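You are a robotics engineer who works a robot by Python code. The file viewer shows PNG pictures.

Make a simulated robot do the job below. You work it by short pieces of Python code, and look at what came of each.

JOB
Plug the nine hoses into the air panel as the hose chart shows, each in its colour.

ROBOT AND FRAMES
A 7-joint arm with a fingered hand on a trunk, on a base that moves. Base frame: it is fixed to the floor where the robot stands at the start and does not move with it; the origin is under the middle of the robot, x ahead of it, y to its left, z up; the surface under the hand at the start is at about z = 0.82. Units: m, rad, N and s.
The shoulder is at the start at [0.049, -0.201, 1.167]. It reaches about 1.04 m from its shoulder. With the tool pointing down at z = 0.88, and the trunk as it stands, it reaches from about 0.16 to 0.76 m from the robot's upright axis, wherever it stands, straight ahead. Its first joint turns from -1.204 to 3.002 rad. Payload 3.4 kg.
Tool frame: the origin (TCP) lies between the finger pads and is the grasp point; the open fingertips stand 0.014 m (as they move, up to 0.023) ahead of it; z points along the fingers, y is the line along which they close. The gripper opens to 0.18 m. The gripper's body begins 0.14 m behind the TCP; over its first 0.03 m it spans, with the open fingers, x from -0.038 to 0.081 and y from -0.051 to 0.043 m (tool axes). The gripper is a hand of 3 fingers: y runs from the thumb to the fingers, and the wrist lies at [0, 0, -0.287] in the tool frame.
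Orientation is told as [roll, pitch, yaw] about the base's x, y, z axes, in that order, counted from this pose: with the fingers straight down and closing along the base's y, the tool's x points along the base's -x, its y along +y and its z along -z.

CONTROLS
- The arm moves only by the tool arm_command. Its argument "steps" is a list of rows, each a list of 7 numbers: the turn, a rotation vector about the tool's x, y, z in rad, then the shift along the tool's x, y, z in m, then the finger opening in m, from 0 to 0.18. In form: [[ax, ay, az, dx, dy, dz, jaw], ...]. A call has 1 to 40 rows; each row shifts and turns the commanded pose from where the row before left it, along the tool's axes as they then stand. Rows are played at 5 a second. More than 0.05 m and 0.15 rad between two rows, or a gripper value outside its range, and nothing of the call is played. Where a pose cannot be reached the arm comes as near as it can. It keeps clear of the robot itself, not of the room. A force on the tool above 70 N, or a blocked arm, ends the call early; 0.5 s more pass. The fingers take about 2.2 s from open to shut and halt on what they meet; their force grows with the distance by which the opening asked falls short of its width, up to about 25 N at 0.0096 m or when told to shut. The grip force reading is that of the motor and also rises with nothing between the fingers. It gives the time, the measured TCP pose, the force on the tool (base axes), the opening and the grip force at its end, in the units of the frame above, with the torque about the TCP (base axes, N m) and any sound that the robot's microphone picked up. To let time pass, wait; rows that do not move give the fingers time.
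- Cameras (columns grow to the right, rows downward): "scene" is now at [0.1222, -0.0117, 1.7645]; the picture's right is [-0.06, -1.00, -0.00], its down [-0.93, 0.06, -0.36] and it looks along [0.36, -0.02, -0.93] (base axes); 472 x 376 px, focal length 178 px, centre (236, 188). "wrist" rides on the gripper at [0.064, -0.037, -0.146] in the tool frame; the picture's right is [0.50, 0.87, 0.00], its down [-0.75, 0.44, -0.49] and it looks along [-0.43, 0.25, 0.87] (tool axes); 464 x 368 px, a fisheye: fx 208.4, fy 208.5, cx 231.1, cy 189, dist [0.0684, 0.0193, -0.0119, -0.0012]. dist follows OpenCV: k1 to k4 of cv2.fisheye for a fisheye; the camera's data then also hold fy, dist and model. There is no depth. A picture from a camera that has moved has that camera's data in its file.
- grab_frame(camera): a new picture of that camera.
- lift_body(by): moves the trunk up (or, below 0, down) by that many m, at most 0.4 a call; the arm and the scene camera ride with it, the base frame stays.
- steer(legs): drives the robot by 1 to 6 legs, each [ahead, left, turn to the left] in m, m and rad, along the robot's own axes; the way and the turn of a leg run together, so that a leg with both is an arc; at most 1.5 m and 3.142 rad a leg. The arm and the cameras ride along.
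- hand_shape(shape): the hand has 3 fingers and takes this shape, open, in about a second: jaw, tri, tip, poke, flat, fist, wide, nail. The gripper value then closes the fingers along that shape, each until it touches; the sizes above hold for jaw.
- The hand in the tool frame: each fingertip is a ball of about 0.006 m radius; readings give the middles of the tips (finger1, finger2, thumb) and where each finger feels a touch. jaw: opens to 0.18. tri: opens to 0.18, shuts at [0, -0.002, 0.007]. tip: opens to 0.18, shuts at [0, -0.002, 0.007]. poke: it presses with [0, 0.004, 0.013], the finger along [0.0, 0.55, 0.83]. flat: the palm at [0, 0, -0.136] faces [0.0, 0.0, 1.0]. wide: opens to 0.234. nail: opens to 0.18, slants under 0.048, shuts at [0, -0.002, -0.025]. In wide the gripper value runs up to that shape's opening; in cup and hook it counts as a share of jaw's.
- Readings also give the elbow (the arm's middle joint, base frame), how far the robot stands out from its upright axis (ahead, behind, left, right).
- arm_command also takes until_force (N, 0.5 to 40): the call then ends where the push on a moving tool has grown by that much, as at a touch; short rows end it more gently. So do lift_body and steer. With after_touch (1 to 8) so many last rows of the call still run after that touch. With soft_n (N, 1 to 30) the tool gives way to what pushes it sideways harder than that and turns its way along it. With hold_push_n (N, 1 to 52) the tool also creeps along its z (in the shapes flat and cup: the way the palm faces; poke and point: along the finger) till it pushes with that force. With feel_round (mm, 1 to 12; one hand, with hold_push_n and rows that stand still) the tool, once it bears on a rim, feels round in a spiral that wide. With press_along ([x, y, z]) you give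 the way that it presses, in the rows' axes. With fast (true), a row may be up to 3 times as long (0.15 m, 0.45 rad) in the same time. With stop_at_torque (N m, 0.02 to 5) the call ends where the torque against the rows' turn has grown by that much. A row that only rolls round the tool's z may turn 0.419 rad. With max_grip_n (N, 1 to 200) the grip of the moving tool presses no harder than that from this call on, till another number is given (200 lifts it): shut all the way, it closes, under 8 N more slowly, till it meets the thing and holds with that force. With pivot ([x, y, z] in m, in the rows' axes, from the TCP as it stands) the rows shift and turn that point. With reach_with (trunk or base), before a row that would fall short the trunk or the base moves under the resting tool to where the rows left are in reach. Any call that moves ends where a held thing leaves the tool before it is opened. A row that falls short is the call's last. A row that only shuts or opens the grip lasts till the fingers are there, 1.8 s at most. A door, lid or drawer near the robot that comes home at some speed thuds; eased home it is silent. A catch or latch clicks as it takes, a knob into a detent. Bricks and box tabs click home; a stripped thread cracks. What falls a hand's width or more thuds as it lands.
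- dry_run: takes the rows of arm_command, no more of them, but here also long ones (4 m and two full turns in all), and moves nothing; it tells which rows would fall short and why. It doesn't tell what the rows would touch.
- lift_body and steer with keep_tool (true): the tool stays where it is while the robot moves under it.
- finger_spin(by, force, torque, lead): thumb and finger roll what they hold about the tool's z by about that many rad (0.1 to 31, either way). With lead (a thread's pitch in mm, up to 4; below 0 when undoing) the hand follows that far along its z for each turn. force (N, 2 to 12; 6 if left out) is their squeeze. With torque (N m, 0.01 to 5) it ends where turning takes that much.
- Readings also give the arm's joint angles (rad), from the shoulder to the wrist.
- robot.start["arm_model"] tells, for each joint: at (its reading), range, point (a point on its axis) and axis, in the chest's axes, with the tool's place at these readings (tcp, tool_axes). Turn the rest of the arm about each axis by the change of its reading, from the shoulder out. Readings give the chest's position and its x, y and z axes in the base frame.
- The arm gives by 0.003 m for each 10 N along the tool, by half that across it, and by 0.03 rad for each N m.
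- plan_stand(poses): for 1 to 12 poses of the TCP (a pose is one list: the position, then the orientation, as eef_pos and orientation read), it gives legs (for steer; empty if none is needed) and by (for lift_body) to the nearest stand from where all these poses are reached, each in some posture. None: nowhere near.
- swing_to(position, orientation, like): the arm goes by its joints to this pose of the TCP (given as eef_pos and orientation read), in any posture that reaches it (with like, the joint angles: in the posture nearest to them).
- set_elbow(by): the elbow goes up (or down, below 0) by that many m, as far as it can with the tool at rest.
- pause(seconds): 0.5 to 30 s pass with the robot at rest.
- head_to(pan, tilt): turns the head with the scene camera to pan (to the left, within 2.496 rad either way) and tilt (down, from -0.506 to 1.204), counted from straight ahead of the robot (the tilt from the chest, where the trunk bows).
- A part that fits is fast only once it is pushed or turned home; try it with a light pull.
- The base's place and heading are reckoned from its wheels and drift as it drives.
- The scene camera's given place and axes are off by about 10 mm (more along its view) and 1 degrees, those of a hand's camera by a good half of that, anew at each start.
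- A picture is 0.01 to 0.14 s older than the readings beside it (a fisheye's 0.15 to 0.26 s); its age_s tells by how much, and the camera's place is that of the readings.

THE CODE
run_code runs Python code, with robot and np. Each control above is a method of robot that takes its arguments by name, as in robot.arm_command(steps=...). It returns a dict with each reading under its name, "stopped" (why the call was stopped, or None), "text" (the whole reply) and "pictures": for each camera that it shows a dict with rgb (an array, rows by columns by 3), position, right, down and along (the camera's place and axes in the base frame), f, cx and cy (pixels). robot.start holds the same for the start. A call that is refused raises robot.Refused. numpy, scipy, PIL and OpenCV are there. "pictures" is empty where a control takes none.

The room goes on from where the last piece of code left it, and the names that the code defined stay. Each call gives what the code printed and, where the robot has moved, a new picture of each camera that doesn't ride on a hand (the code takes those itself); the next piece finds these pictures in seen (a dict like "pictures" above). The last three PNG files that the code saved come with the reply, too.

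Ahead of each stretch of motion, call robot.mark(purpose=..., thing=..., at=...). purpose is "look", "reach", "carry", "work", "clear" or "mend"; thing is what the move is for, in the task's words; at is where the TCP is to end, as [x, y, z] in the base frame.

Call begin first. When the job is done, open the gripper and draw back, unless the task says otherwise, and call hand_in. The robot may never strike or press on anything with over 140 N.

Request:
begin()

```text
The code runs in /workdir/runs/start0.
clock: 0.0
eef_pos: [0.4902, -0.1851, 1.1181]
orientation: [-0.001, 0.0, 0.0]
contact_force: [0.8, -0.5, -0.2]
wrist_torque: [-0.01, -0.02, -0.01]
gripper_width: 0.1796
grasp_force: 0.0
shape: jaw
fingertips: [[0.0831, 0.0481, 0.0072], [-0.0825, 0.0481, 0.0075], [0.0005, -0.0957, 0.0077]]
joint angles: [1.93, 0.805, -1.295, 1.66, -1.33, 2.012, 2.505]
elbow: [0.326, -0.4568, 1.2509]
trunk travel left (down, up): [-0.275, 0.267]
robot x, y, heading: [0.0017, -0.0005, -0.001]
stands out: [0.6, 0.255, 0.236, 0.543]
chest position: [0.0336, -0.0046, 1.1685]
chest axes: [[0.9951, 0.0004, -0.0992], [0.0, 1.0, 0.0044], [0.0992, -0.0043, 0.9951]]
head pan, tilt: [-0.065, 1.201]
at 0 s; pictures: scene
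```

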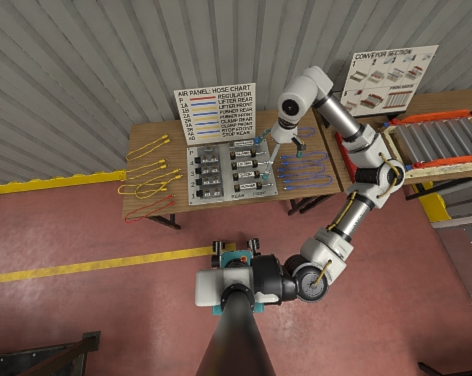

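```python
from PIL import Image
import cv2, json
print(robot.start.keys())
print(robot.start['text'] if 'text' in robot.start else '')
print(robot.start['arm_model'])
s=robot.grab_frame(camera='scene'); w=robot.grab_frame(camera='wrist')
print(s.keys()); 
ps=s['pictures']['scene']; pw=w['pictures']['wrist']
print({k:v for k,v in ps.items() if k!='rgb'})
print({k:v for k,v in pw.items() if k!='rgb'})
def save(img,name,scale=2,box=None):
    im=Image.fromarray(np.asarray(img).astype(np.uint8))
    if box: im=im.crop(box)
    im=im.resize((int(im.width*scale),int(im.height*scale)),Image.BICUBIC); im.save(name)
save(ps['rgb'],'s.png',5,(110,70,350,230))
save(pw['rgb'],'w.png',2.5)
```

```text
dict_keys(['stopped', 'text', 'clock', 'eef_pos', 'orientation', 'contact_force', 'wrist_torque', 'gripper_width', 'grasp_force', 'shape', 'fingertips', 'joint angles', 'elbow', 'trunk travel left (down, up)', 'robot x, y, heading', 'stands out', 'chest position', 'chest axes', 'head pan, tilt', 'pictures', 'arm_model'])
clock: 0.0
eef_pos: [0.4902, -0.1851, 1.1181]
orientation: [-0.001, 0.0, 0.0]
contact_force: [0.8, -0.5, -0.2]
wrist_torque: [-0.01, -0.02, -0.01]
gripper_width: 0.1796
grasp_force: 0.0
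shape: jaw
fingertips: [[0.0831, 0.0481, 0.0072], [-0.0825, 0.0481, 0.0075], [0.0005, -0.0957, 0.0077]]
joint angles: [1.93, 0.805, -1.295, 1.66, -1.33, 2.012, 2.505]
elbow: [0.326, -0.4568, 1.2509]
trunk travel left (down, up): [-0.275, 0.267]
robot x, y, heading: [0.0017, -0.0005, -0.001]
stands out: [0.6, 0.255, 0.236, 0.543]
chest position: [0.0336, -0.0046, 1.1685]
chest axes: [[0.9951, 0.0004, -0.0992], [0.0, 1.0, 0.0044], [0.0992, -0.0043, 0.9951]]
head pan, tilt: [-0.065, 1.201]
{'at': [1.93068, 0.80512, -1.29573, 1.66016, -1.33064, 2.01167, 2.50437], 'range': [[-1.15192, 2.96706], [-0.40143, 2.56563], [-2.56563, 2.56563], [0.03491, 2.51327], [-2.86234, 2.86234], [-2.00713, 2.00713], [-3.00197, 3.00197]], 'point': [[0.0159, -0.121, 0.0008], [0.0158, -0.1959, 0.0012], [0.0906, -0.279, 0.03], [0.2827, -0.4515, 0.1131], [0.3609, -0.3896, 0.1763], [0.4268, -0.1736, 0.2849], [0.4324, -0.1741, 0.2302]], 'axis': [[-0.0004, -1.0, 0.0043], [0.3554, -0.0042, -0.9347], [0.6475, -0.7201, 0.2495], [-0.5252, -0.1845, 0.8307], [0.4922, 0.7305, 0.4734], [-0.7992, 0.5947, -0.0868], [0.1019, -0.0083, -0.9948]], 'slides': [False, False, False, False, False, False, False], 'tcp': [0.4561, -0.176, -0.0008], 'tool_axes': [[-0.9948, -0.0002, -0.1019], [0.0006, 1.0, -0.0083], [0.1019, -0.0083, -0.9948]]}
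dict_keys(['stopped', 'text', 'taken', 'pictures'])
{'position': array([ 0.1222, -0.0117,  1.7645]), 'right': array([-0.0646, -0.9979, -0.0041]), 'down': array([-0.9313,  0.0618, -0.3589]), 'along': array([ 0.3584, -0.0194, -0.9334]), 'f': 178.3, 'cx': 236.0, 'cy': 188.0, 'age_s': 0.046}
{'position': array([ 0.4273, -0.2221,  1.2628]), 'right': array([-4.989e-01,  8.666e-01,  8.000e-04]), 'down': array([0.755 , 0.4342, 0.4914]), 'along': array([ 0.4255,  0.2458, -0.871 ]), 'f': 208.4, 'cx': 231.1, 'cy': 189.0, 'fy': 208.5, 'dist': array([ 0.0684,  0.0193, -0.0119, -0.0012]), 'model': 'fisheye', 'age_s': 0.232}
at 0 s; pictures: s.png, w.png
```

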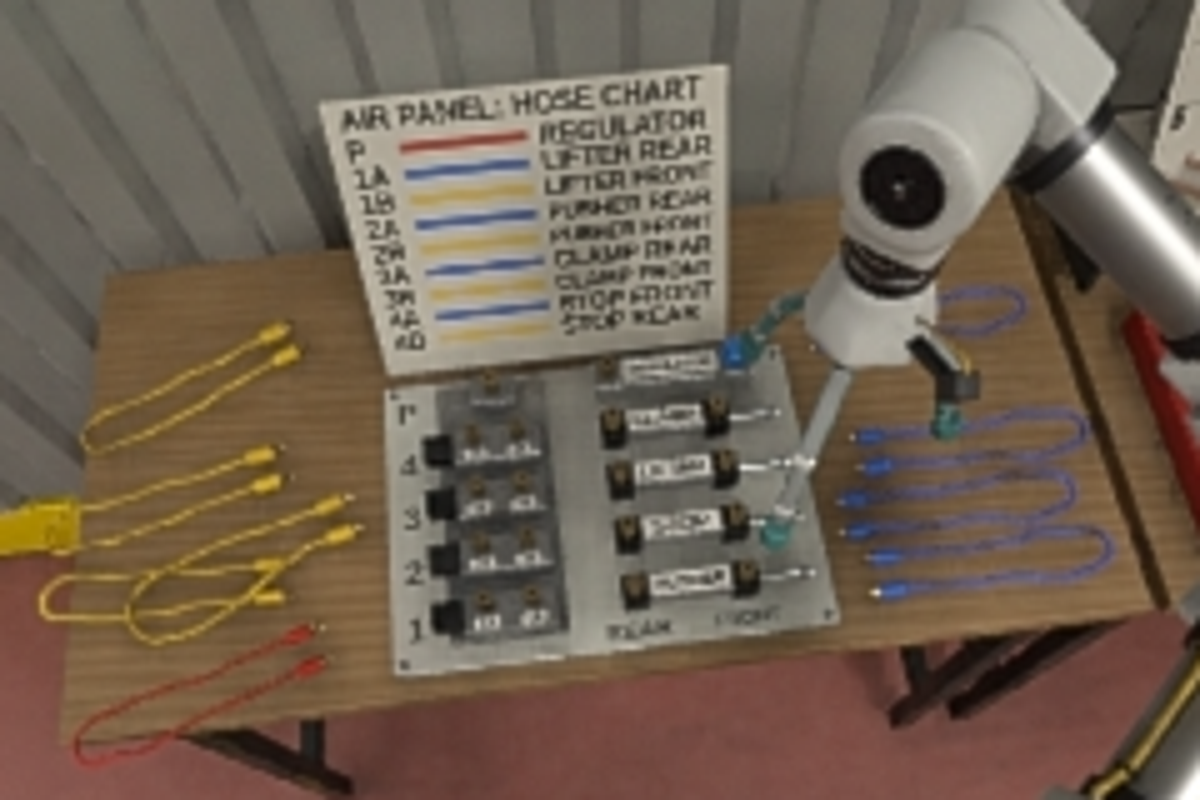

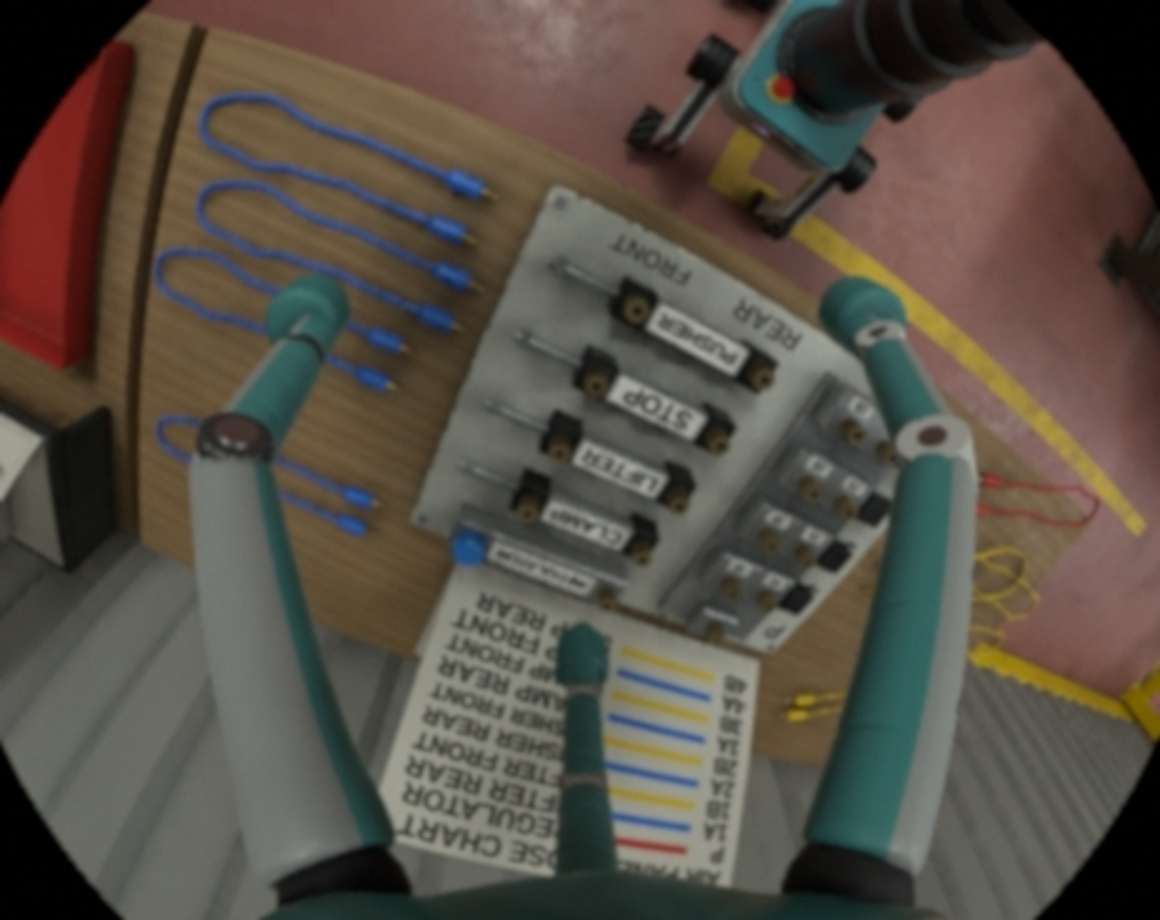

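```python
from scipy.spatial.transform import Rotation as Rot
def grab(cam,n=6):
    ims=[];p=None
    for i in range(n):
        p=robot.grab_frame(camera=cam)['pictures'][cam]; ims.append(p['rgb'].astype(np.float32))
    p=dict(p); p['rgb']=np.mean(ims,0); return p
def camR(p): return np.array([p['right'],p['down'],p['along']],float)
def proj(p,X):
    X=np.asarray(X,float); c=(X-np.asarray(p['position']))@camR(p).T
    if p.get('model')=='fisheye':
        r=np.hypot(c[...,0],c[...,1])+1e-12; th=np.arctan2(r,c[...,2]); k=p['dist']
        td=th*(1+k[0]*th**2+k[1]*th**4+k[2]*th**6+k[3]*th**8)
        return np.stack([p['f']*td*c[...,0]/r+p['cx'],p['fy']*td*c[...,1]/r+p['cy']],-1)
    return np.stack([p['f']*c[...,0]/c[...,2]+p['cx'],p['f']*c[...,1]/c[...,2]+p['cy']],-1)
def ray(p,uv):
    u,v=uv
    if p.get('model')=='fisheye':
        x=(u-p['cx'])/p['f']; y=(v-p['cy'])/p['fy']; td=np.hypot(x,y)+1e-12; th=td;k=p['dist']
        for i in range(20):
            f=th*(1+k[0]*th**2+k[1]*th**4+k[2]*th**6+k[3]*th**8)-td
            df=1+3*k[0]*th**2+5*k[1]*th**4+7*k[2]*th**6+9*k[3]*th**8
            th-=f/df
        c=np.array([np.sin(th)*x/td,np.sin(th)*y/td,np.cos(th)])
    else:
        c=np.array([(u-p['cx'])/p['f'],(v-p['cy'])/p['f'],1]); c/=np.linalg.norm(c)
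    return c@camR(p)
def onz(p,uv,z):
    d=ray(p,uv); o=np.asarray(p['position']); return o+d*(z-o[2])/d[2]
def ortho(p,z,x0,x1,y0,y1,res=0.001,name=None,grid=0.05):
    # up = +x, left = +y
    xs=np.arange(x1,x0,-res); ys=np.arange(y1,y0,-res)
    Y,X=np.meshgrid(ys,xs); P=np.stack([X,Y,np.full_like(X,z)],-1)
    uv=proj(p,P).astype(np.float32)
    im=cv2.remap(np.asarray(p['rgb'],np.float32),uv[...,0],uv[...,1],cv2.INTER_CUBIC)
    im=np.clip(im,0,255).astype(np.uint8).copy()
    if grid:
        for gx in np.arange(np.ceil(x0/grid)*grid,x1,grid):
            r=int(round((x1-gx)/res)); cv2.line(im,(0,r),(12,r),(255,255,0),1); cv2.putText(im,'%.2f'%gx,(14,r+4),0,0.4,(255,255,0),1)
            for gy in np.arange(np.ceil(y0/grid)*grid,y1,grid):
                c=int(round((y1-gy)/res)); cv2.drawMarker(im,(c,r),(255,255,255),0,5,1)
        for gy in np.arange(np.ceil(y0/grid)*grid,y1,grid):
            c=int(round((y1-gy)/res)); cv2.line(im,(c,0),(c,12),(255,255,0),1); cv2.putText(im,'%.2f'%gy,(c-16,24),0,0.4,(255,255,0),1)
    if name: Image.fromarray(im).save(name)
    return im
S0=grab('scene',12); W0=grab('wrist',12)
ortho(S0,0.82,0.25,0.85,-0.65,0.6,0.001,'so.png')
ortho(W0,0.82,0.25,0.85,-0.65,0.6,0.001,'wo.png')
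save(np.clip(S0['rgb'],0,255),'s.png',12,(170,78,262,148))
```

```text
at 0 s; pictures: so.png, wo.png, s.png
```

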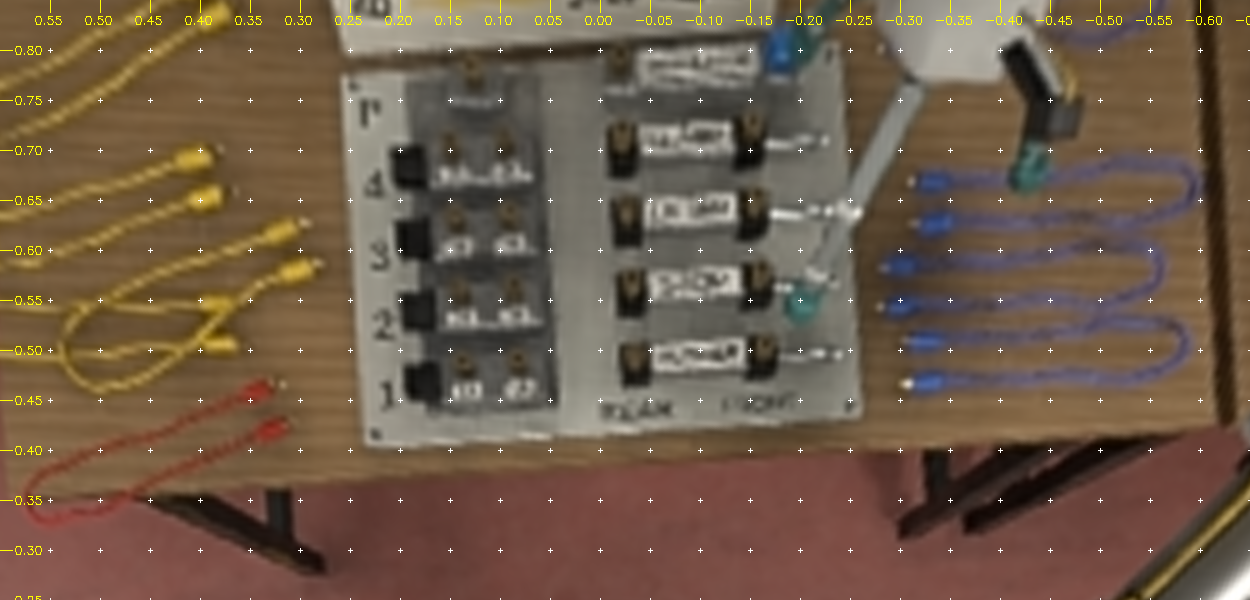

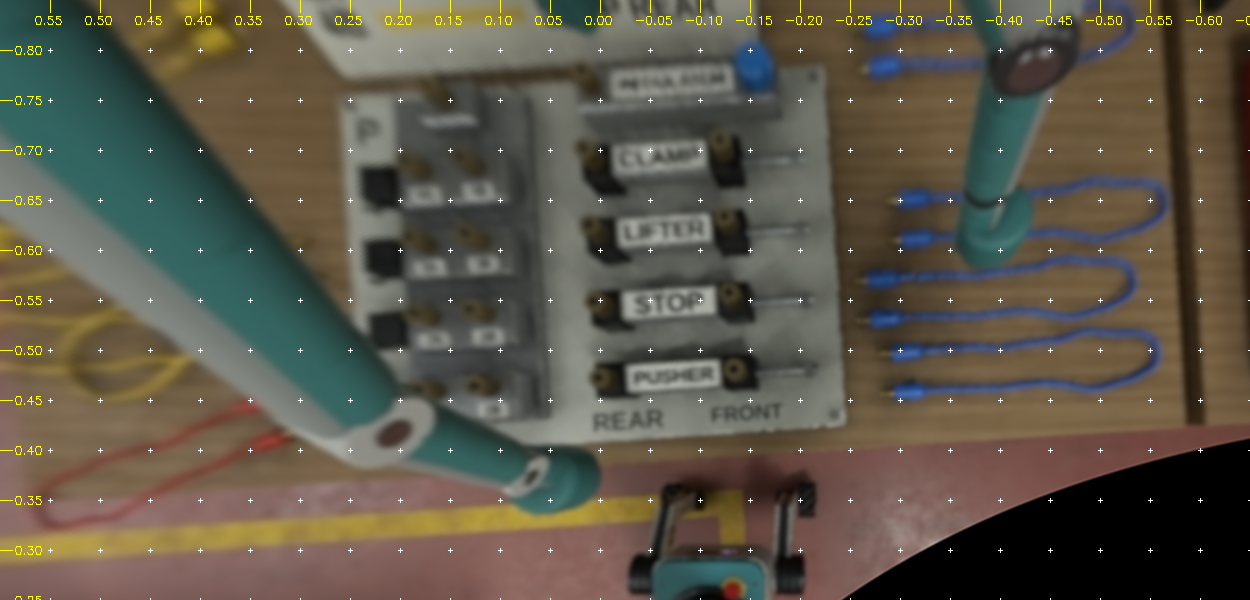

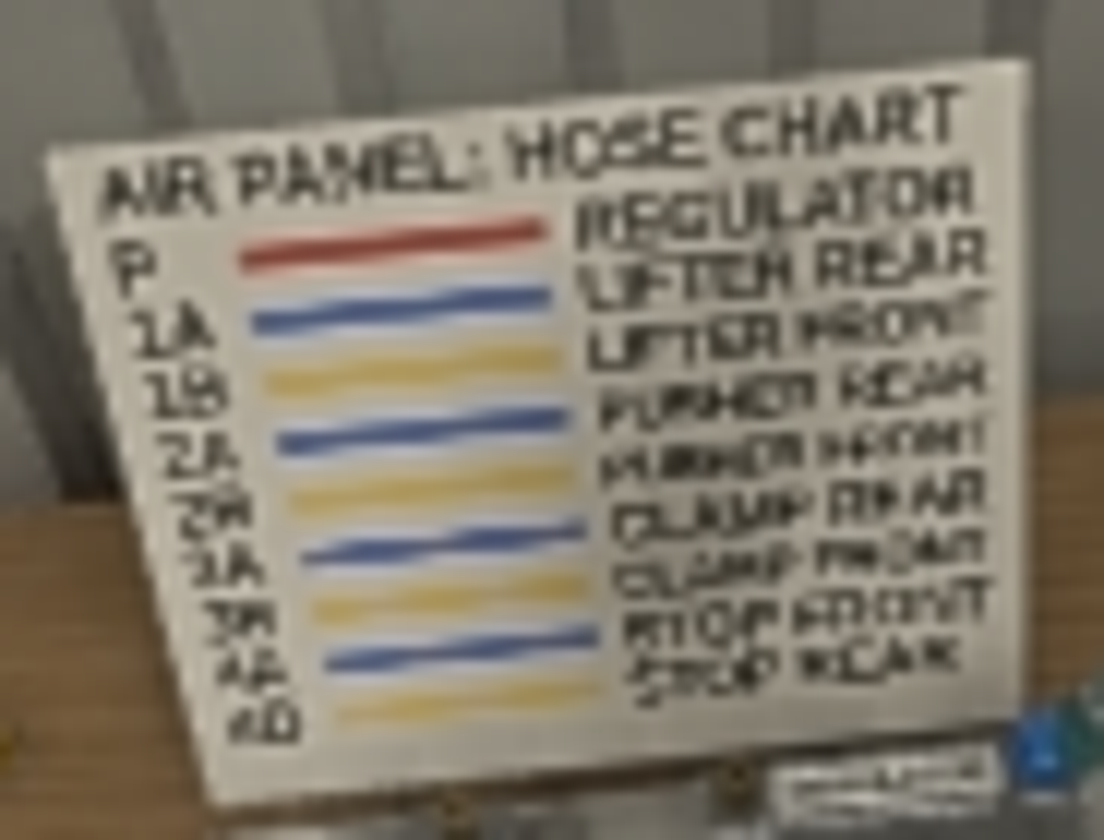

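```python
R0=np.diag([-1.,1,-1])
def rpy2R(o): return Rot.from_euler('xyz',o).as_matrix()@R0
def R2rpy(R): return Rot.from_matrix(R@R0.T).as_euler('xyz')
st=robot.start
Rt=rpy2R(st['orientation']); T=np.array(st['eef_pos'])
def view(p,target,fov=0.3,size=700,up=None,name=None,pts=None,ret=False):
    o=np.asarray(p['position']); a=np.asarray(target)-o; dist=np.linalg.norm(a); a=a/dist
    up=-np.asarray(p['down']) if up is None else np.asarray(up,float)
    r=np.cross(a,up); r/=np.linalg.norm(r); d=np.cross(a,r)
    f=size/2/np.tan(fov/2)
    U,V=np.meshgrid(np.arange(size)-size/2,np.arange(size)-size/2)
    P=o+a+U[...,None]/f*r+V[...,None]/f*d
    uv=proj(p,P).astype(np.float32)
    im=np.clip(cv2.remap(np.asarray(p['rgb'],np.float32),uv[...,0],uv[...,1],cv2.INTER_CUBIC),0,255).astype(np.uint8).copy()
    q=dict(position=o,right=r,down=d,along=a,f=f,cx=size/2,cy=size/2,rgb=im)
    if pts is not None:
        for X,rad in pts:
            u=proj(q,X); cv2.circle(im,(int(round(u[0])),int(round(u[1]))),max(1,int(round(rad*f/np.linalg.norm(X-o)))),(255,0,255),1)
    if name: Image.fromarray(im).save(name)
    return q if ret else im
tips=[T+Rt@np.array(t) for t in st['fingertips']]
ims=[view(W0,t,0.5,450,pts=[(t,0.006)]) for t in tips]
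Image.fromarray(np.hstack(ims)).save('a.png')
view(W0,[0.5,-0.3,0.828],0.35,900,up=[1,0,0],name='b.png')
view(W0,[0.87,0.02,0.95],0.9,900,up=[0.3,0,1],name='c.png');
```

```text
at 0 s; pictures: a.png, b.png, c.png
```

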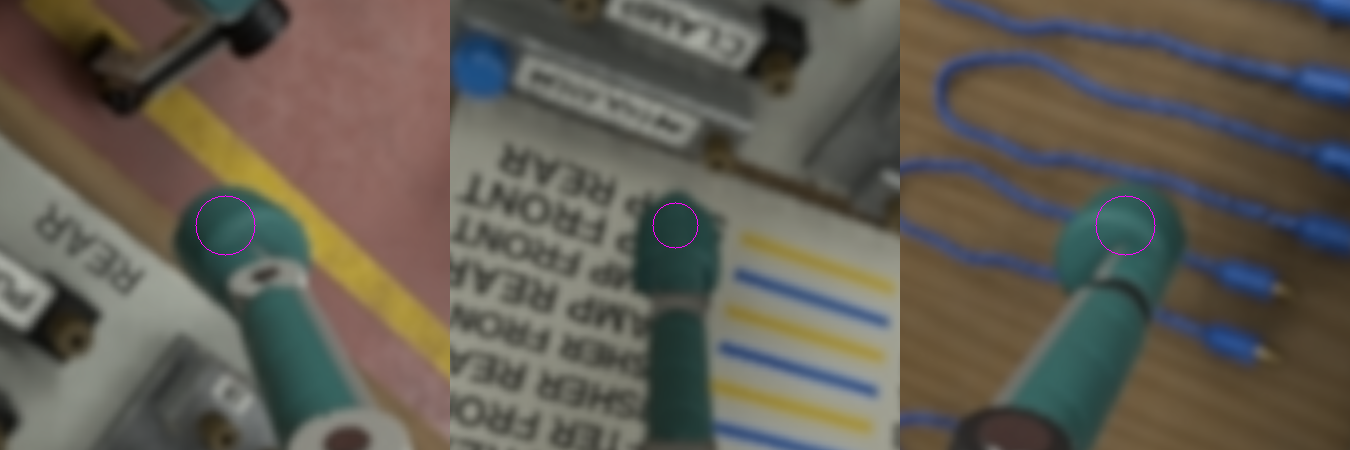

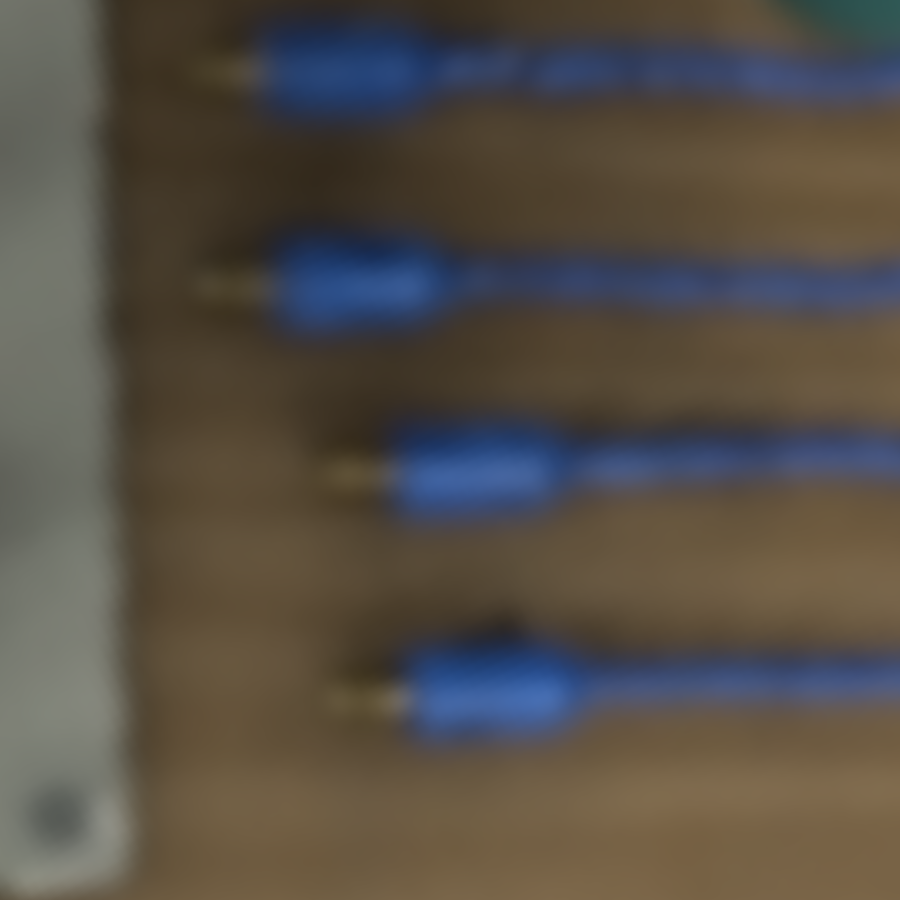

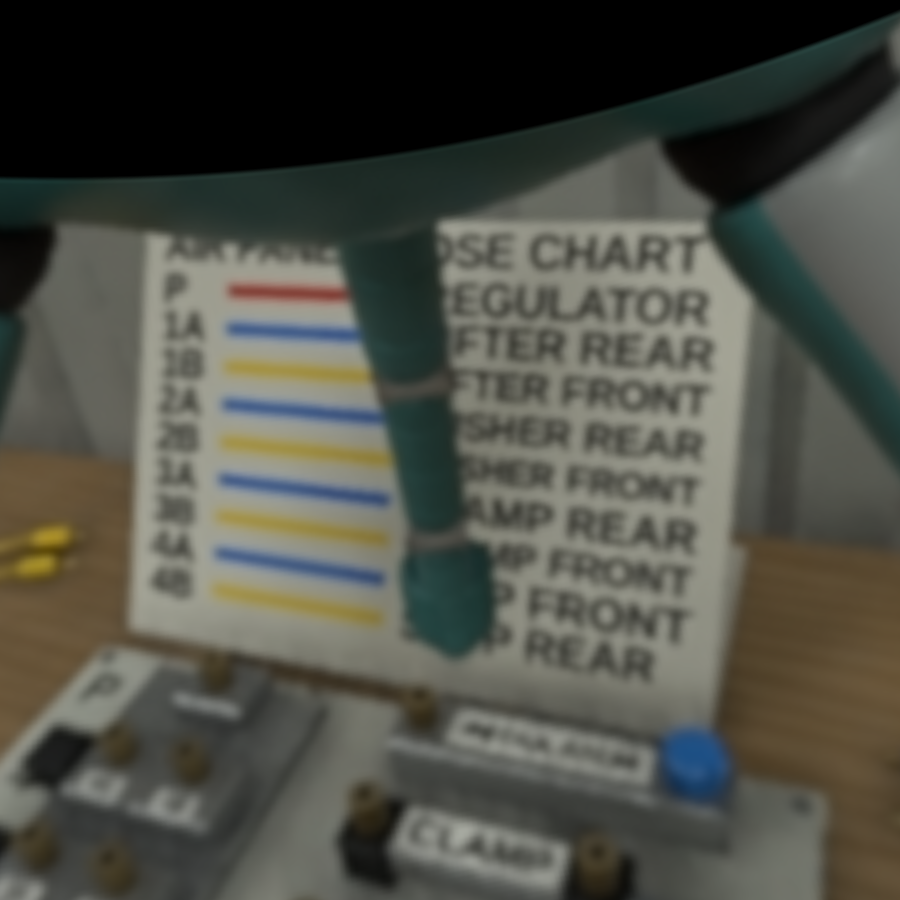

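```python
import time
ortho(W0,0.875,0.40,0.80,-0.22,0.24,0.0004,'a.png')
ortho(S0,0.875,0.40,0.80,-0.22,0.24,0.0004,'b.png')
ortho(S0,0.828,0.28,0.95,0.2,0.72,0.0007,'c.png');
```

```text
at 0 s; pictures: a.png, b.png, c.png
```

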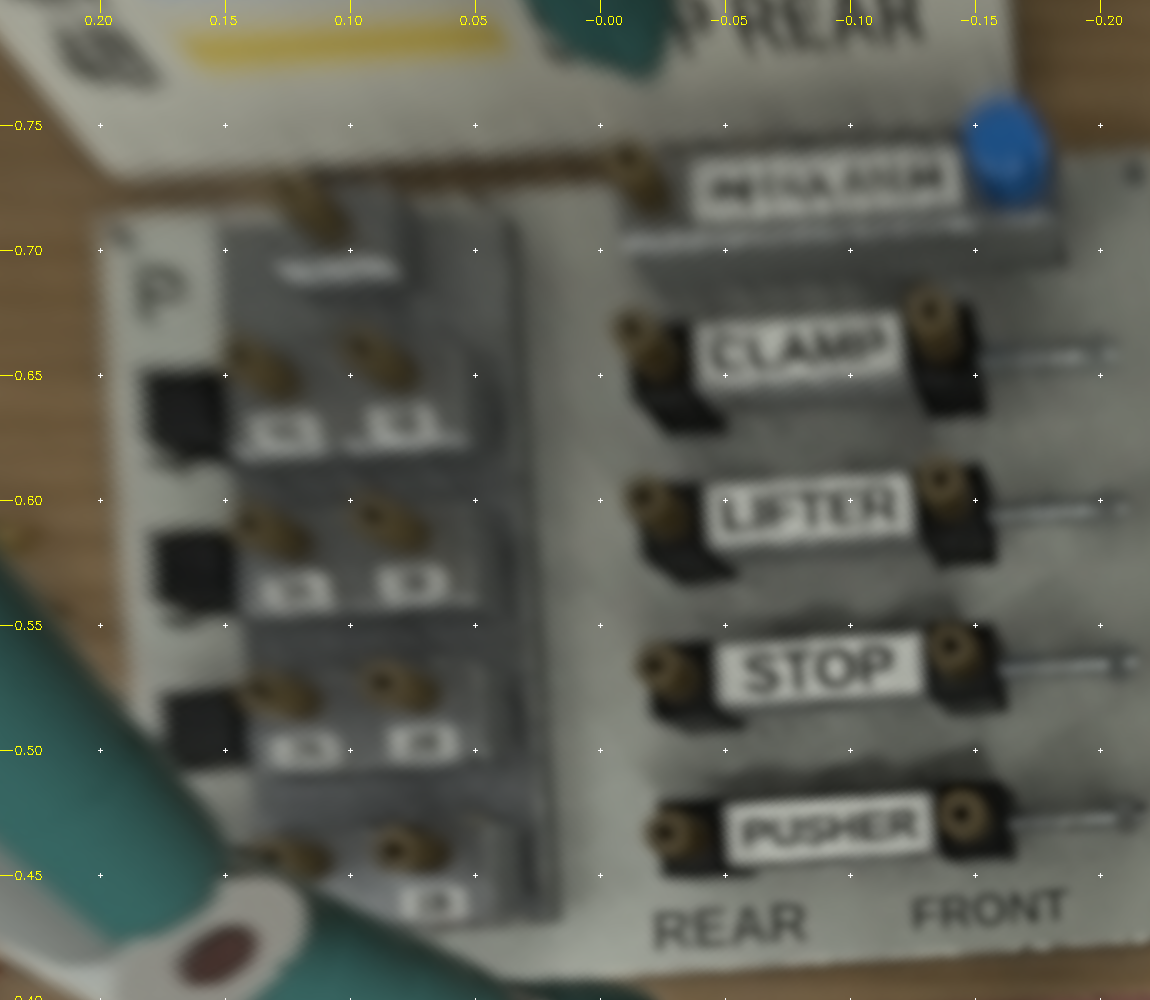

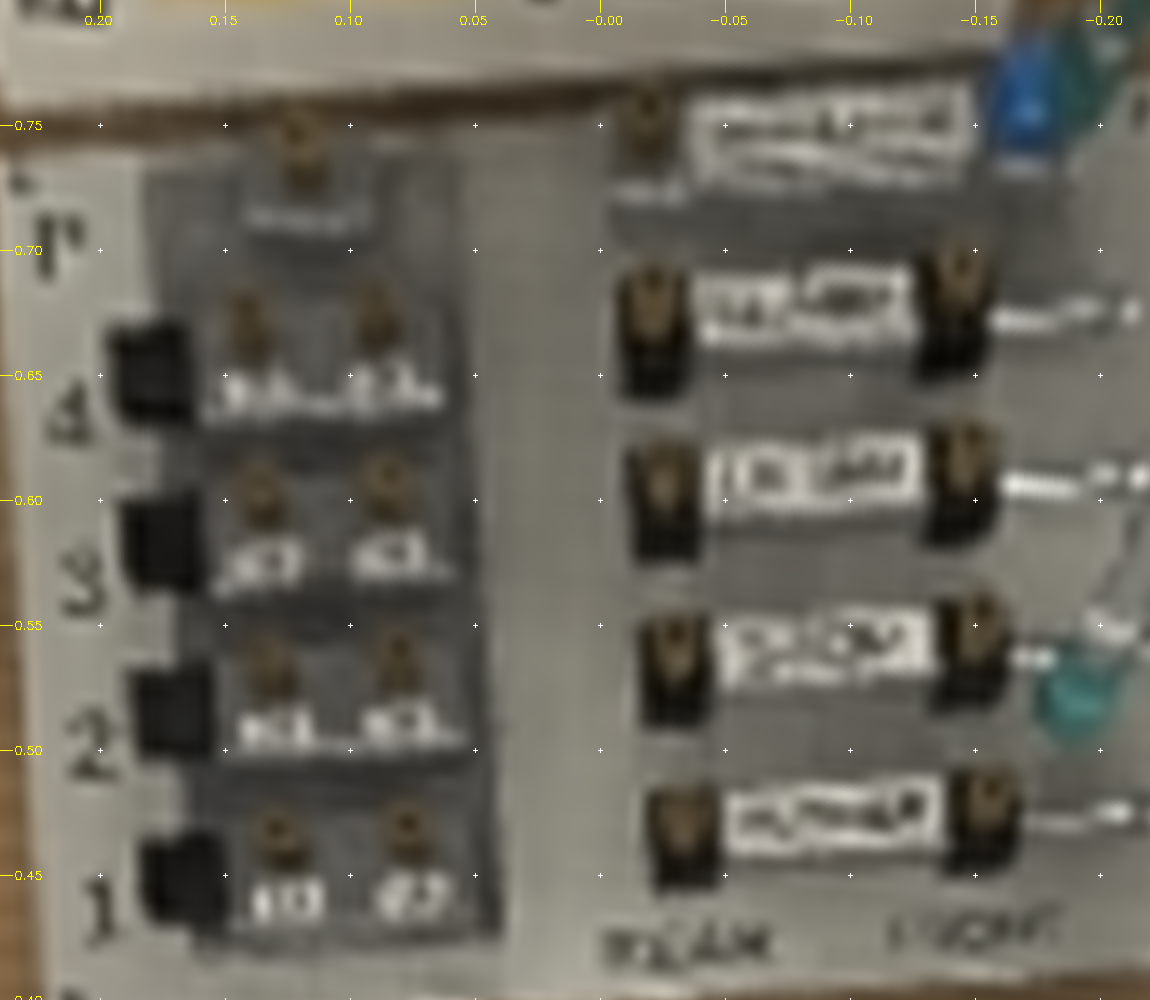

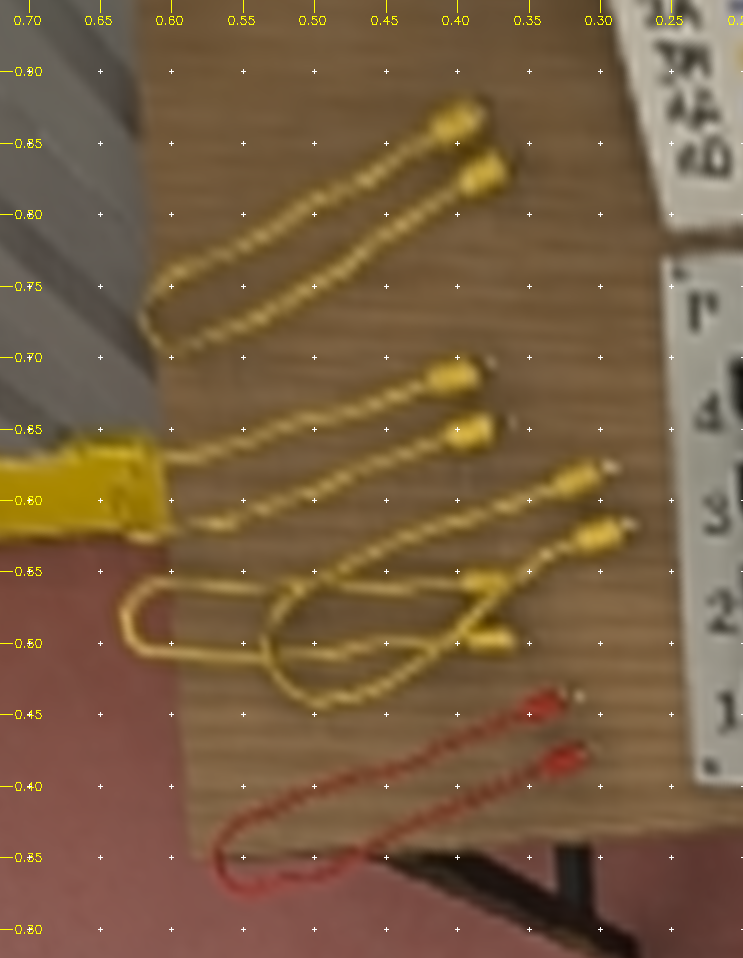

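```python
from scipy.optimize import least_squares
AM=robot.start['arm_model']
qa=np.array(AM['at']); qr=np.array(AM['range']); Pj=np.array(AM['point']); Aj=np.array(AM['axis']); Aj/=np.linalg.norm(Aj,axis=1)[:,None]
tcp0=np.array(AM['tcp']); ax0=np.array(AM['tool_axes']).T
u_,s_,vt_=np.linalg.svd(ax0); ax0=u_@vt_
def rod(a,t):
    K=np.array([[0,-a[2],a[1]],[a[2],0,-a[0]],[-a[1],a[0],0]]); return np.eye(3)+np.sin(t)*K+(1-np.cos(t))*K@K
def fk(q,chest):
    cp,cR=chest; R=cR.copy(); t=cp.copy(); pts=[];axs=[]
    for i in range(7):
        pts.append(R@Pj[i]+t); axs.append(R@Aj[i])
        Ri=rod(Aj[i],q[i]-qa[i]); t=t+R@(Pj[i]-Ri@Pj[i]); R=R@Ri
    return R@tcp0+t,R@ax0,np.array(pts),np.array(axs)
def chest_of(r): return (np.array(r['chest position'],float),np.array(r['chest axes'],float).T)
ch0=chest_of(robot.start)
print(fk(robot.start['joint angles'],ch0)[:3])
def ik(p,R,chest,q0,it=80,center=0.02):
    q=np.array(q0,float); mid=qr.mean(1); half=(qr[:,1]-qr[:,0])/2
    for k in range(it):
        pp,RR,pts,axs=fk(q,chest)
        e=np.r_[p-pp,0.3*Rot.from_matrix(R@RR.T).as_rotvec()]
        J=np.vstack([np.cross(axs,pp-pts).T,0.3*axs.T])
        Ji=J.T@np.linalg.inv(J@J.T+1e-4*np.eye(6))
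        dq=Ji@e; 
        g=-((q-mid)/half)**5*center*5
        if k<it-10: dq+=(np.eye(7)-Ji@J)@g
        m=np.abs(dq).max(); 
        if m>0.3: dq*=0.3/m
        q=np.clip(q+dq,qr[:,0],qr[:,1])
    pp,RR,pts,axs=fk(q,chest)
    return q,np.linalg.norm(p-pp)+0.3*np.linalg.norm(Rot.from_matrix(R@RR.T).as_rotvec())
def Rz(a): return rod(np.array([0,0,1.]),a)
def Rx(a): return rod(np.array([1.,0,0]),a)
def Ry(a): return rod(np.array([0,1.,0]),a)
def toolR(az,el,top='thumb'):
    # tool z heads along azimuth az, el below the horizontal; 'top' finger is on the upper/front side
    h=np.array([np.cos(az),np.sin(az),0]); z=np.cos(el)*h+np.array([0,0,-np.sin(el)])
    up=np.sin(el)*h+np.array([0,0,np.cos(el)])
    y=-up; x=np.cross(y,z); R=np.c_[x,y,z]
    return R@Rz({'thumb':0,'f1':-2*np.pi/3,'f2':2*np.pi/3}[top])
D=np.radians
for top in ['thumb','f1','f2']:
    R=toolR(0,D(50),top); print(top,[np.round(R@np.array(t),3) for t in robot.start['fingertips']], np.round(R@[0.064,-0.037,-0.146],3))
def tri(obs):
    A=np.zeros((3,3));b=np.zeros(3)
    for p,uv in obs:
        d=ray(p,uv); M=np.eye(3)-np.outer(d,d); A+=M; b+=M@np.asarray(p['position'])
    return np.linalg.solve(A,b)
def o2w(c,r,z,x1,y1,res): return np.array([x1-r*res,y1-c*res,z])
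prs=[((962,814),(992,790)),((668,832),(680,815)),((398,850),(408,822)),((930,308),(961,265)),((632,330),(653,290)),((292,190),(298,133))]
for a,b in prs:
    print(tri([(W0,proj(W0,o2w(*a,0.875,0.8,0.24,0.0004))),(S0,proj(S0,o2w(*b,0.875,0.8,0.24,0.0004)))]).round(4))
```

```text
(array([ 0.48720782, -0.18029014,  1.12167877]), array([[-1.00003057e+00,  4.66917648e-05,  1.87214314e-03],
       [ 6.88749595e-05,  1.00000360e+00, -3.38375175e-03],
       [-1.87230525e-03, -3.30233866e-03, -1.00003480e+00]]), array([[ 0.04950145, -0.12559708,  1.1671864 ],
       [ 0.04944168, -0.20049884,  1.16726484],
       [ 0.12675594, -0.28368315,  1.18808796],
       [ 0.32621064, -0.45644296,  1.25085579],
       [ 0.41030048, -0.39480365,  1.30627809],
       [ 0.48663553, -0.1793046 ,  1.40889718],
       [ 0.4867354 , -0.17953379,  1.35390724]]))
thumb [array([-0.032, -0.083, -0.036]), array([-0.032,  0.082, -0.037]), array([ 0.078, -0.   ,  0.056])] [-0.066 -0.064  0.136]
f1 [array([ 0.078, -0.   ,  0.056]), array([-0.031, -0.083, -0.036]), array([-0.031,  0.083, -0.036])] [-0.066  0.064  0.136]
f2 [array([-0.032,  0.083, -0.036]), array([0.078, 0.   , 0.056]), array([-0.032, -0.083, -0.037])] [-0.15  -0.     0.064]
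[ 0.4707 -0.1514  0.9072]
[ 0.4675 -0.0324  0.887 ]
[0.4626 0.0741 0.8868]
[ 0.6649 -0.1388  0.9068]
[ 0.6645 -0.0209  0.8933]
[0.7293 0.1195 0.8834]
at 0 s; pictures: none, as the robot has not moved
```

```python
for uv in [(218,243),(254,241),(213,312),(262,312),(172,226),(180,228),(289,213),(301,212)]: print(uv,onz(S0,uv,0.02).round(3))
rng=np.random.default_rng(0)
def margin(q): return np.min(np.minimum(q-qr[:,0],qr[:,1]-q))
def chest_at(bx,by,h=0,dz=0): return (Rz(h)@ch0[0]+[bx,by,dz],Rz(h)@ch0[1])
q_start=np.array(robot.start['joint angles'])
def best_ik(p,R,ch,n=4,q0=None):
    out=[]
    for k in range(n):
        s=(q_start if q0 is None else q0).copy()
        if k>0: s=s+rng.normal(0,0.5,7); s[6]=rng.uniform(-2.5,2.5)
        q,e=ik(np.array(p),R,ch,s,50)
        if e<0.002: out.append((margin(q),q))
    return max(out,key=lambda t:t[0]) if out else (-1,None)
t0=time.time()
picks={'red':([0.45,0.335,0.835],D(-68)),'y1':([0.60,0.32,0.835],D(-70)),'y4':([0.85,0.39,0.835],D(-62))}
for b in [(0,0.3),(0.05,0.45),(0.1,0.6),(0.1,0.75)]:
    ch=chest_at(*b); print('base',b)
    for k,(p,az) in picks.items():
        for top in ['thumb','f1']:
            m,q=best_ik(p,toolR(az,D(45),top),ch); print('  ',k,top,round(m,2),None if q is None else q.round(2))
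print(time.time()-t0)
```

```text
(218, 243) [0.252 0.156 0.02 ]
(254, 241) [ 0.248 -0.182  0.02 ]
(213, 312) [-0.292  0.213  0.02 ]
(262, 312) [-0.318 -0.191  0.02 ]
(172, 226) [0.439 0.597 0.02 ]
(180, 228) [0.415 0.519 0.02 ]
(289, 213) [ 0.492 -0.556  0.02 ]
(301, 212) [ 0.494 -0.677  0.02 ]
base (0, 0.3)
   red thumb 0.16 [ 1.84 -0.24 -2.06  1.47 -1.57  1.81  2.82]
   red f1 0.16 [ 1.85 -0.24 -2.08  1.47 -1.56  1.8   0.72]
   y1 thumb 0.2 [ 1.74 -0.2  -2.02  1.03 -1.78  1.81  2.4 ]
   y1 f1 0.2 [ 1.75 -0.2  -2.03  1.03 -1.78  1.8   0.31]
   y4 thumb -1 None
   y4 f1 -1 None
base (0.05, 0.45)
   red thumb -1 None
   red f1 0.3 [ 1.95  0.04 -2.18  1.97 -1.61  1.7   0.94]
   y1 thumb 0.23 [ 1.84  0.19 -2.07  1.58 -1.81  1.77  2.59]
   y1 f1 0.29 [ 1.89  0.15 -2.14  1.58 -1.76  1.71  0.51]
   y4 thumb 0.1 [ 1.57 -0.3  -1.79  0.19 -2.19  1.48  1.66]
   y4 f1 0.1 [ 1.56 -0.3  -1.75  0.19 -2.23  1.48 -0.43]
base (0.1, 0.6)
   red thumb -1 None
   red f1 0.17 [ 1.95  0.42 -2.28  2.35 -1.85  1.76  1.01]
   y1 thumb 0.19 [ 1.84  0.61 -2.07  1.96 -2.02  1.82  2.57]
   y1 f1 0.28 [ 1.92  0.56 -2.18  1.95 -1.95  1.73  0.52]
   y4 thumb 0.46 [ 1.73  0.26 -1.96  1.07 -2.08  1.55  1.97]
   y4 f1 0.47 [ 1.73  0.25 -1.98  1.07 -2.07  1.54 -0.12]
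base (0.1, 0.75)
   red thumb 0.02 [ 1.57  1.27 -1.83  2.49 -2.39  1.98  2.37]
   red f1 0.04 [ 1.87  1.2  -2.18  2.48 -2.32  1.9   0.39]
   y1 thumb 0.21 [ 1.7   1.08 -1.86  2.04 -2.31  1.8   2.19]
   y1 f1 0.28 [ 1.86  1.04 -2.07  2.03 -2.25  1.72  0.16]
   y4 thumb 0.54 [ 1.71  0.57 -1.89  1.2  -2.21  1.47  1.84]
   y4 f1 0.56 [ 1.73  0.56 -1.94  1.19 -2.17  1.44 -0.24]
4.775413274765015
at 0 s; pictures: none, as the robot has not moved
```

```python
def insR(az,theta,top): return toolR(az,np.pi/2-theta,'thumb')@Rz(np.pi)@Rz({'thumb':0,'f1':-2*np.pi/3,'f2':2*np.pi/3}[top])
ports0={'P':[0.725,0.118,0.91],'REG':[0.73,-0.015,0.91],'1B':[0.46,0.075,0.91],'CF':[0.668,-0.14,0.92],'PF':[0.472,-0.15,0.92]}
for b in [(0.05,0.3),(0.08,0.42)]:
    ch=chest_at(*b); print('base',b)
    for k,p in ports0.items():
        for az in [-60,-20,20,60,100]:
            m,q=best_ik(p,insR(D(az),D(40),'f1'),ch,n=3); print('  ',k,az,round(m,2),None if q is None else q.round(2))
```

```text
base (0.05, 0.3)
   P -60 -1 None
   P -20 0.51 [ 1.65  0.76 -1.53  1.84 -2.27  1.5   2.49]
   P 20 0.69 [ 1.47  1.04 -1.36  1.83 -1.97  1.01  1.56]
   P 60 1.05 [ 1.48  1.04 -1.48  1.47 -1.18  0.95  0.26]
   P 100 0.47 [ 1.5   0.72 -1.45  0.86 -0.98  1.54 -0.6 ]
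   REG -60 0.13 [ 1.73  0.71 -1.65  1.54 -2.2   1.73  2.87]
   REG -20 0.62 [ 1.58  1.05 -1.45  1.84 -2.24  1.34  2.24]
   REG 20 0.83 [ 1.4   1.25 -1.32  1.69 -1.72  0.88  1.15]
   REG 60 0.9 [ 1.59  1.15 -1.67  1.27 -0.91  1.04 -0.11]
   REG 100 0.31 [ 1.63  0.71 -1.87  0.48 -0.67  1.7  -0.97]
   1B -60 0.22 [ 2.14  0.52 -2.13  2.3  -1.74  1.71 -2.51]
   1B -20 -1 None
   1B 20 -1 None
   1B 60 0.28 [ 1.24  1.72 -1.39  2.23 -1.2   0.77  0.28]
   1B 100 0.63 [ 1.13  1.43 -1.19  1.88 -0.99  1.3  -0.4 ]
   CF -60 0.27 [ 1.69  1.07 -1.56  1.76 -2.25  1.7   2.73]
   CF -20 0.6 [ 1.62  1.4  -1.5   1.92 -2.13  1.17  2.02]
   CF 20 0.85 [ 1.36  1.53 -1.35  1.66 -1.4   0.81  0.75]
   CF 60 0.76 [ 1.4   1.33 -1.4   1.19 -0.91  1.24 -0.3 ]
   CF 100 0.11 [ 1.58  0.85 -1.67  0.34 -0.88  1.9  -1.15]
   PF -60 0.12 [ 1.59  1.47 -1.45  2.36 -2.21  1.84  2.88]
   PF -20 0.11 [ 1.55  1.93 -1.45  2.41 -2.1   1.1   2.02]
   PF 20 0.43 [-0.44  0.84  0.99  2.09 -1.71  1.47  0.63]
   PF 60 0.72 [ 1.55  1.85 -1.67  1.71 -0.86  1.16 -0.36]
   PF 100 0.33 [ 1.33  1.52 -1.4   1.33 -0.9   1.68 -0.91]
base (0.08, 0.42)
   P -60 0.05 [ 1.72  0.74 -1.63  1.66 -2.19  1.8   2.95]
   P -20 0.55 [ 1.57  1.08 -1.44  1.96 -2.26  1.39  2.31]
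   P 20 0.7 [ 1.52  1.32 -1.47  1.82 -1.75  0.85  1.25]
   P 60 0.98 [ 1.53  1.23 -1.59  1.42 -0.99  1.01 -0.03]
   P 100 0.42 [ 1.63  0.88 -1.77  0.81 -0.76  1.59 -0.83]
   REG -60 0.29 [ 1.68  0.99 -1.57  1.64 -2.26  1.66  2.71]
   REG -20 0.69 [ 1.53  1.32 -1.42  1.82 -2.15  1.16  2.01]
   REG 20 0.94 [ 1.29  1.44 -1.27  1.57 -1.43  0.82  0.75]
   REG 60 0.75 [ 1.67  1.24 -1.82  1.09 -0.75  1.18 -0.39]
   REG 100 -1 None
   1B -60 -1 None
   1B -20 -1 None
   1B 20 0.1 [ 1.38  2.1  -1.53  2.41 -1.59  0.63  1.  ]
   1B 60 0.44 [ 1.49  1.94 -1.67  2.07 -0.97  0.96 -0.17]
   1B 100 0.67 [ 0.3   1.72 -0.55  1.76 -0.76  1.33 -0.81]
   CF -60 0.46 [ 1.62  1.31 -1.48  1.74 -2.27  1.55  2.51]
   CF -20 0.74 [ 0.96  1.61 -0.89  1.77 -1.95  0.95  1.7 ]
   CF 20 0.94 [ 1.38  1.63 -1.45  1.45 -1.08  0.83  0.31]
   CF 60 0.57 [ 1.52  1.33 -1.6   0.84 -0.78  1.44 -0.6 ]
   CF 100 -1 None
   PF -60 0.25 [ 1.57  1.82 -1.44  2.26 -2.23  1.53  2.55]
   PF -20 0.36 [ 1.56  2.15 -1.54  2.16 -1.86  0.84  1.53]
   PF 20 0.45 [-0.47  0.84  1.15  1.78 -1.63  1.56  0.3 ]
   PF 60 0.67 [ 0.86  1.9  -1.29  1.42 -0.49  1.23 -0.81]
   PF 100 0.13 [ 1.7   1.5  -1.81  0.94 -0.93  1.88 -1.23]
at 0 s; pictures: none, as the robot has not moved
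```

```python
for b,dz in [((0.05,0.4),0),((0.05,0.4),0.15),((0.05,0.4),0.25)]:
    ch=chest_at(*b,0,dz); print('base',b,dz)
    for az in [-68,-100,-130,-160,170,140,110]:
        for top in ['thumb','f1']:
            m,q=best_ik([0.44,0.32,0.835],toolR(D(az),D(45),top),ch,n=3); print('  ',az,top,round(m,2),None if q is None else q.round(2))
```

```text
base (0.05, 0.4) 0
   -68 thumb -1 None
   -68 f1 0.29 [ 1.94 -0.05 -2.15  1.91 -1.56  1.71  0.96]
   -100 thumb -1 None
   -100 f1 0.24 [ 1.87  0.02 -2.17  1.62 -1.31  1.76  1.11]
   -130 thumb 0.11 [ 1.7   0.19 -2.01  1.43 -1.22  1.9  -2.82]
   -130 f1 0.24 [ 1.82  0.13 -2.19  1.44 -1.08  1.76  1.31]
   -160 thumb 0.15 [ 1.6   0.38 -1.89  1.36 -1.1   1.86 -2.51]
   -160 f1 0.24 [ 1.7   0.35 -2.06  1.38 -0.99  1.77  1.63]
   170 thumb 0.23 [ 1.41  0.61 -1.62  1.44 -1.09  1.77 -2.12]
   170 f1 0.34 [ 1.56  0.6  -1.86  1.45 -0.96  1.66  2.  ]
   140 thumb 0.53 [ 1.32  0.87 -1.54  1.64 -1.03  1.48 -1.78]
   140 f1 0.57 [ 1.39  0.87 -1.63  1.64 -0.98  1.44  2.38]
   110 thumb 0.61 [ 1.14  1.13 -1.4   1.9  -1.09  1.11 -1.41]
   110 f1 0.26 [ 1.29  1.14 -1.59  1.91 -1.03  1.05  2.74]
base (0.05, 0.4) 0.15
   -68 thumb 0.01 [ 1.41  0.05 -2.05  1.7  -2.04  1.92  2.99]
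   -68 f1 0.26 [ 1.54 -0.05 -2.21  1.69 -1.88  1.75  0.96]
   -100 thumb -1 None
   -100 f1 0.29 [ 1.54 -0.02 -2.2   1.39 -1.55  1.71  1.1 ]
   -130 thumb 0.09 [ 1.42  0.13 -2.02  1.19 -1.44  1.8  -2.91]
   -130 f1 0.22 [ 1.43  0.12 -2.04  1.19 -1.43  1.79  1.28]
   -160 thumb 0.26 [ 1.36  0.29 -1.92  1.12 -1.28  1.75 -2.66]
   -160 f1 0.3 [ 1.4   0.27 -2.    1.12 -1.21  1.7   1.52]
   170 thumb 0.37 [ 1.23  0.51 -1.71  1.2  -1.21  1.64 -2.33]
   170 f1 0.39 [ 1.26  0.51 -1.75  1.2  -1.18  1.62  1.85]
   140 thumb 0.42 [ 0.83  0.71 -1.11  1.39 -1.4   1.59 -1.93]
   140 f1 0.65 [ 1.11  0.77 -1.59  1.4  -1.13  1.36  2.19]
   110 thumb 0.65 [ 0.42  0.81 -0.68  1.65 -1.51  1.36 -1.55]
   110 f1 0.56 [ 1.32  0.99 -2.01  1.7  -0.85  0.76  2.38]
base (0.05, 0.4) 0.25
   -68 thumb 0.13 [ 1.17  0.06 -2.01  1.49 -2.3   1.88  2.87]
   -68 f1 0.3 [ 1.32 -0.06 -2.24  1.46 -2.06  1.7   0.89]
   -100 thumb -1 None
   -100 f1 0.26 [ 1.25 -0.01 -2.08  1.15 -1.84  1.75  1.  ]
   -130 thumb -1 None
   -130 f1 0.27 [ 1.22  0.05 -2.    0.91 -1.6   1.74  1.16]
   -160 thumb 0.2 [ 1.13  0.19 -1.74  0.82 -1.53  1.76 -2.8 ]
   -160 f1 0.31 [ 1.19  0.18 -1.9   0.82 -1.39  1.69  1.38]
   170 thumb 0.43 [ 1.1   0.39 -1.73  0.92 -1.26  1.57 -2.5 ]
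   170 f1 0.42 [ 1.09  0.4  -1.7   0.92 -1.28  1.58  1.69]
   140 thumb 0.57 [ 0.83  0.62 -1.29  1.14 -1.36  1.44 -2.13]
   140 f1 0.78 [ 1.08  0.65 -1.78  1.16 -1.02  1.23  1.98]
   110 thumb 0.93 [ 0.58  0.83 -1.11  1.42 -1.32  1.08 -1.78]
   110 f1 0.73 [ 0.96  0.89 -1.73  1.45 -0.94  0.81  2.27]
at 0 s; pictures: none, as the robot has not moved
```

```python
save(np.clip(S0['rgb']*1.8,0,255),'a.png',4,(0,200,290,376))
save(np.clip(W0['rgb']*1.8,0,255),'b.png',5,(300,0,464,230))
for z in [0,0.3,0.6,0.9]: print(z,onz(S0,(100,333),z).round(2),onz(W0,(443,104),z).round(2))
```

```text
0 [-0.38  1.13 -0.  ] [-0.42  1.17  0.  ]
0.3 [-0.3   0.94  0.3 ] [-0.22  0.84  0.3 ]
0.6 [-0.21  0.74  0.6 ] [-0.02  0.51  0.6 ]
0.9 [-0.13  0.55  0.9 ] [0.19 0.18 0.9 ]
at 0 s; pictures: a.png, b.png
```

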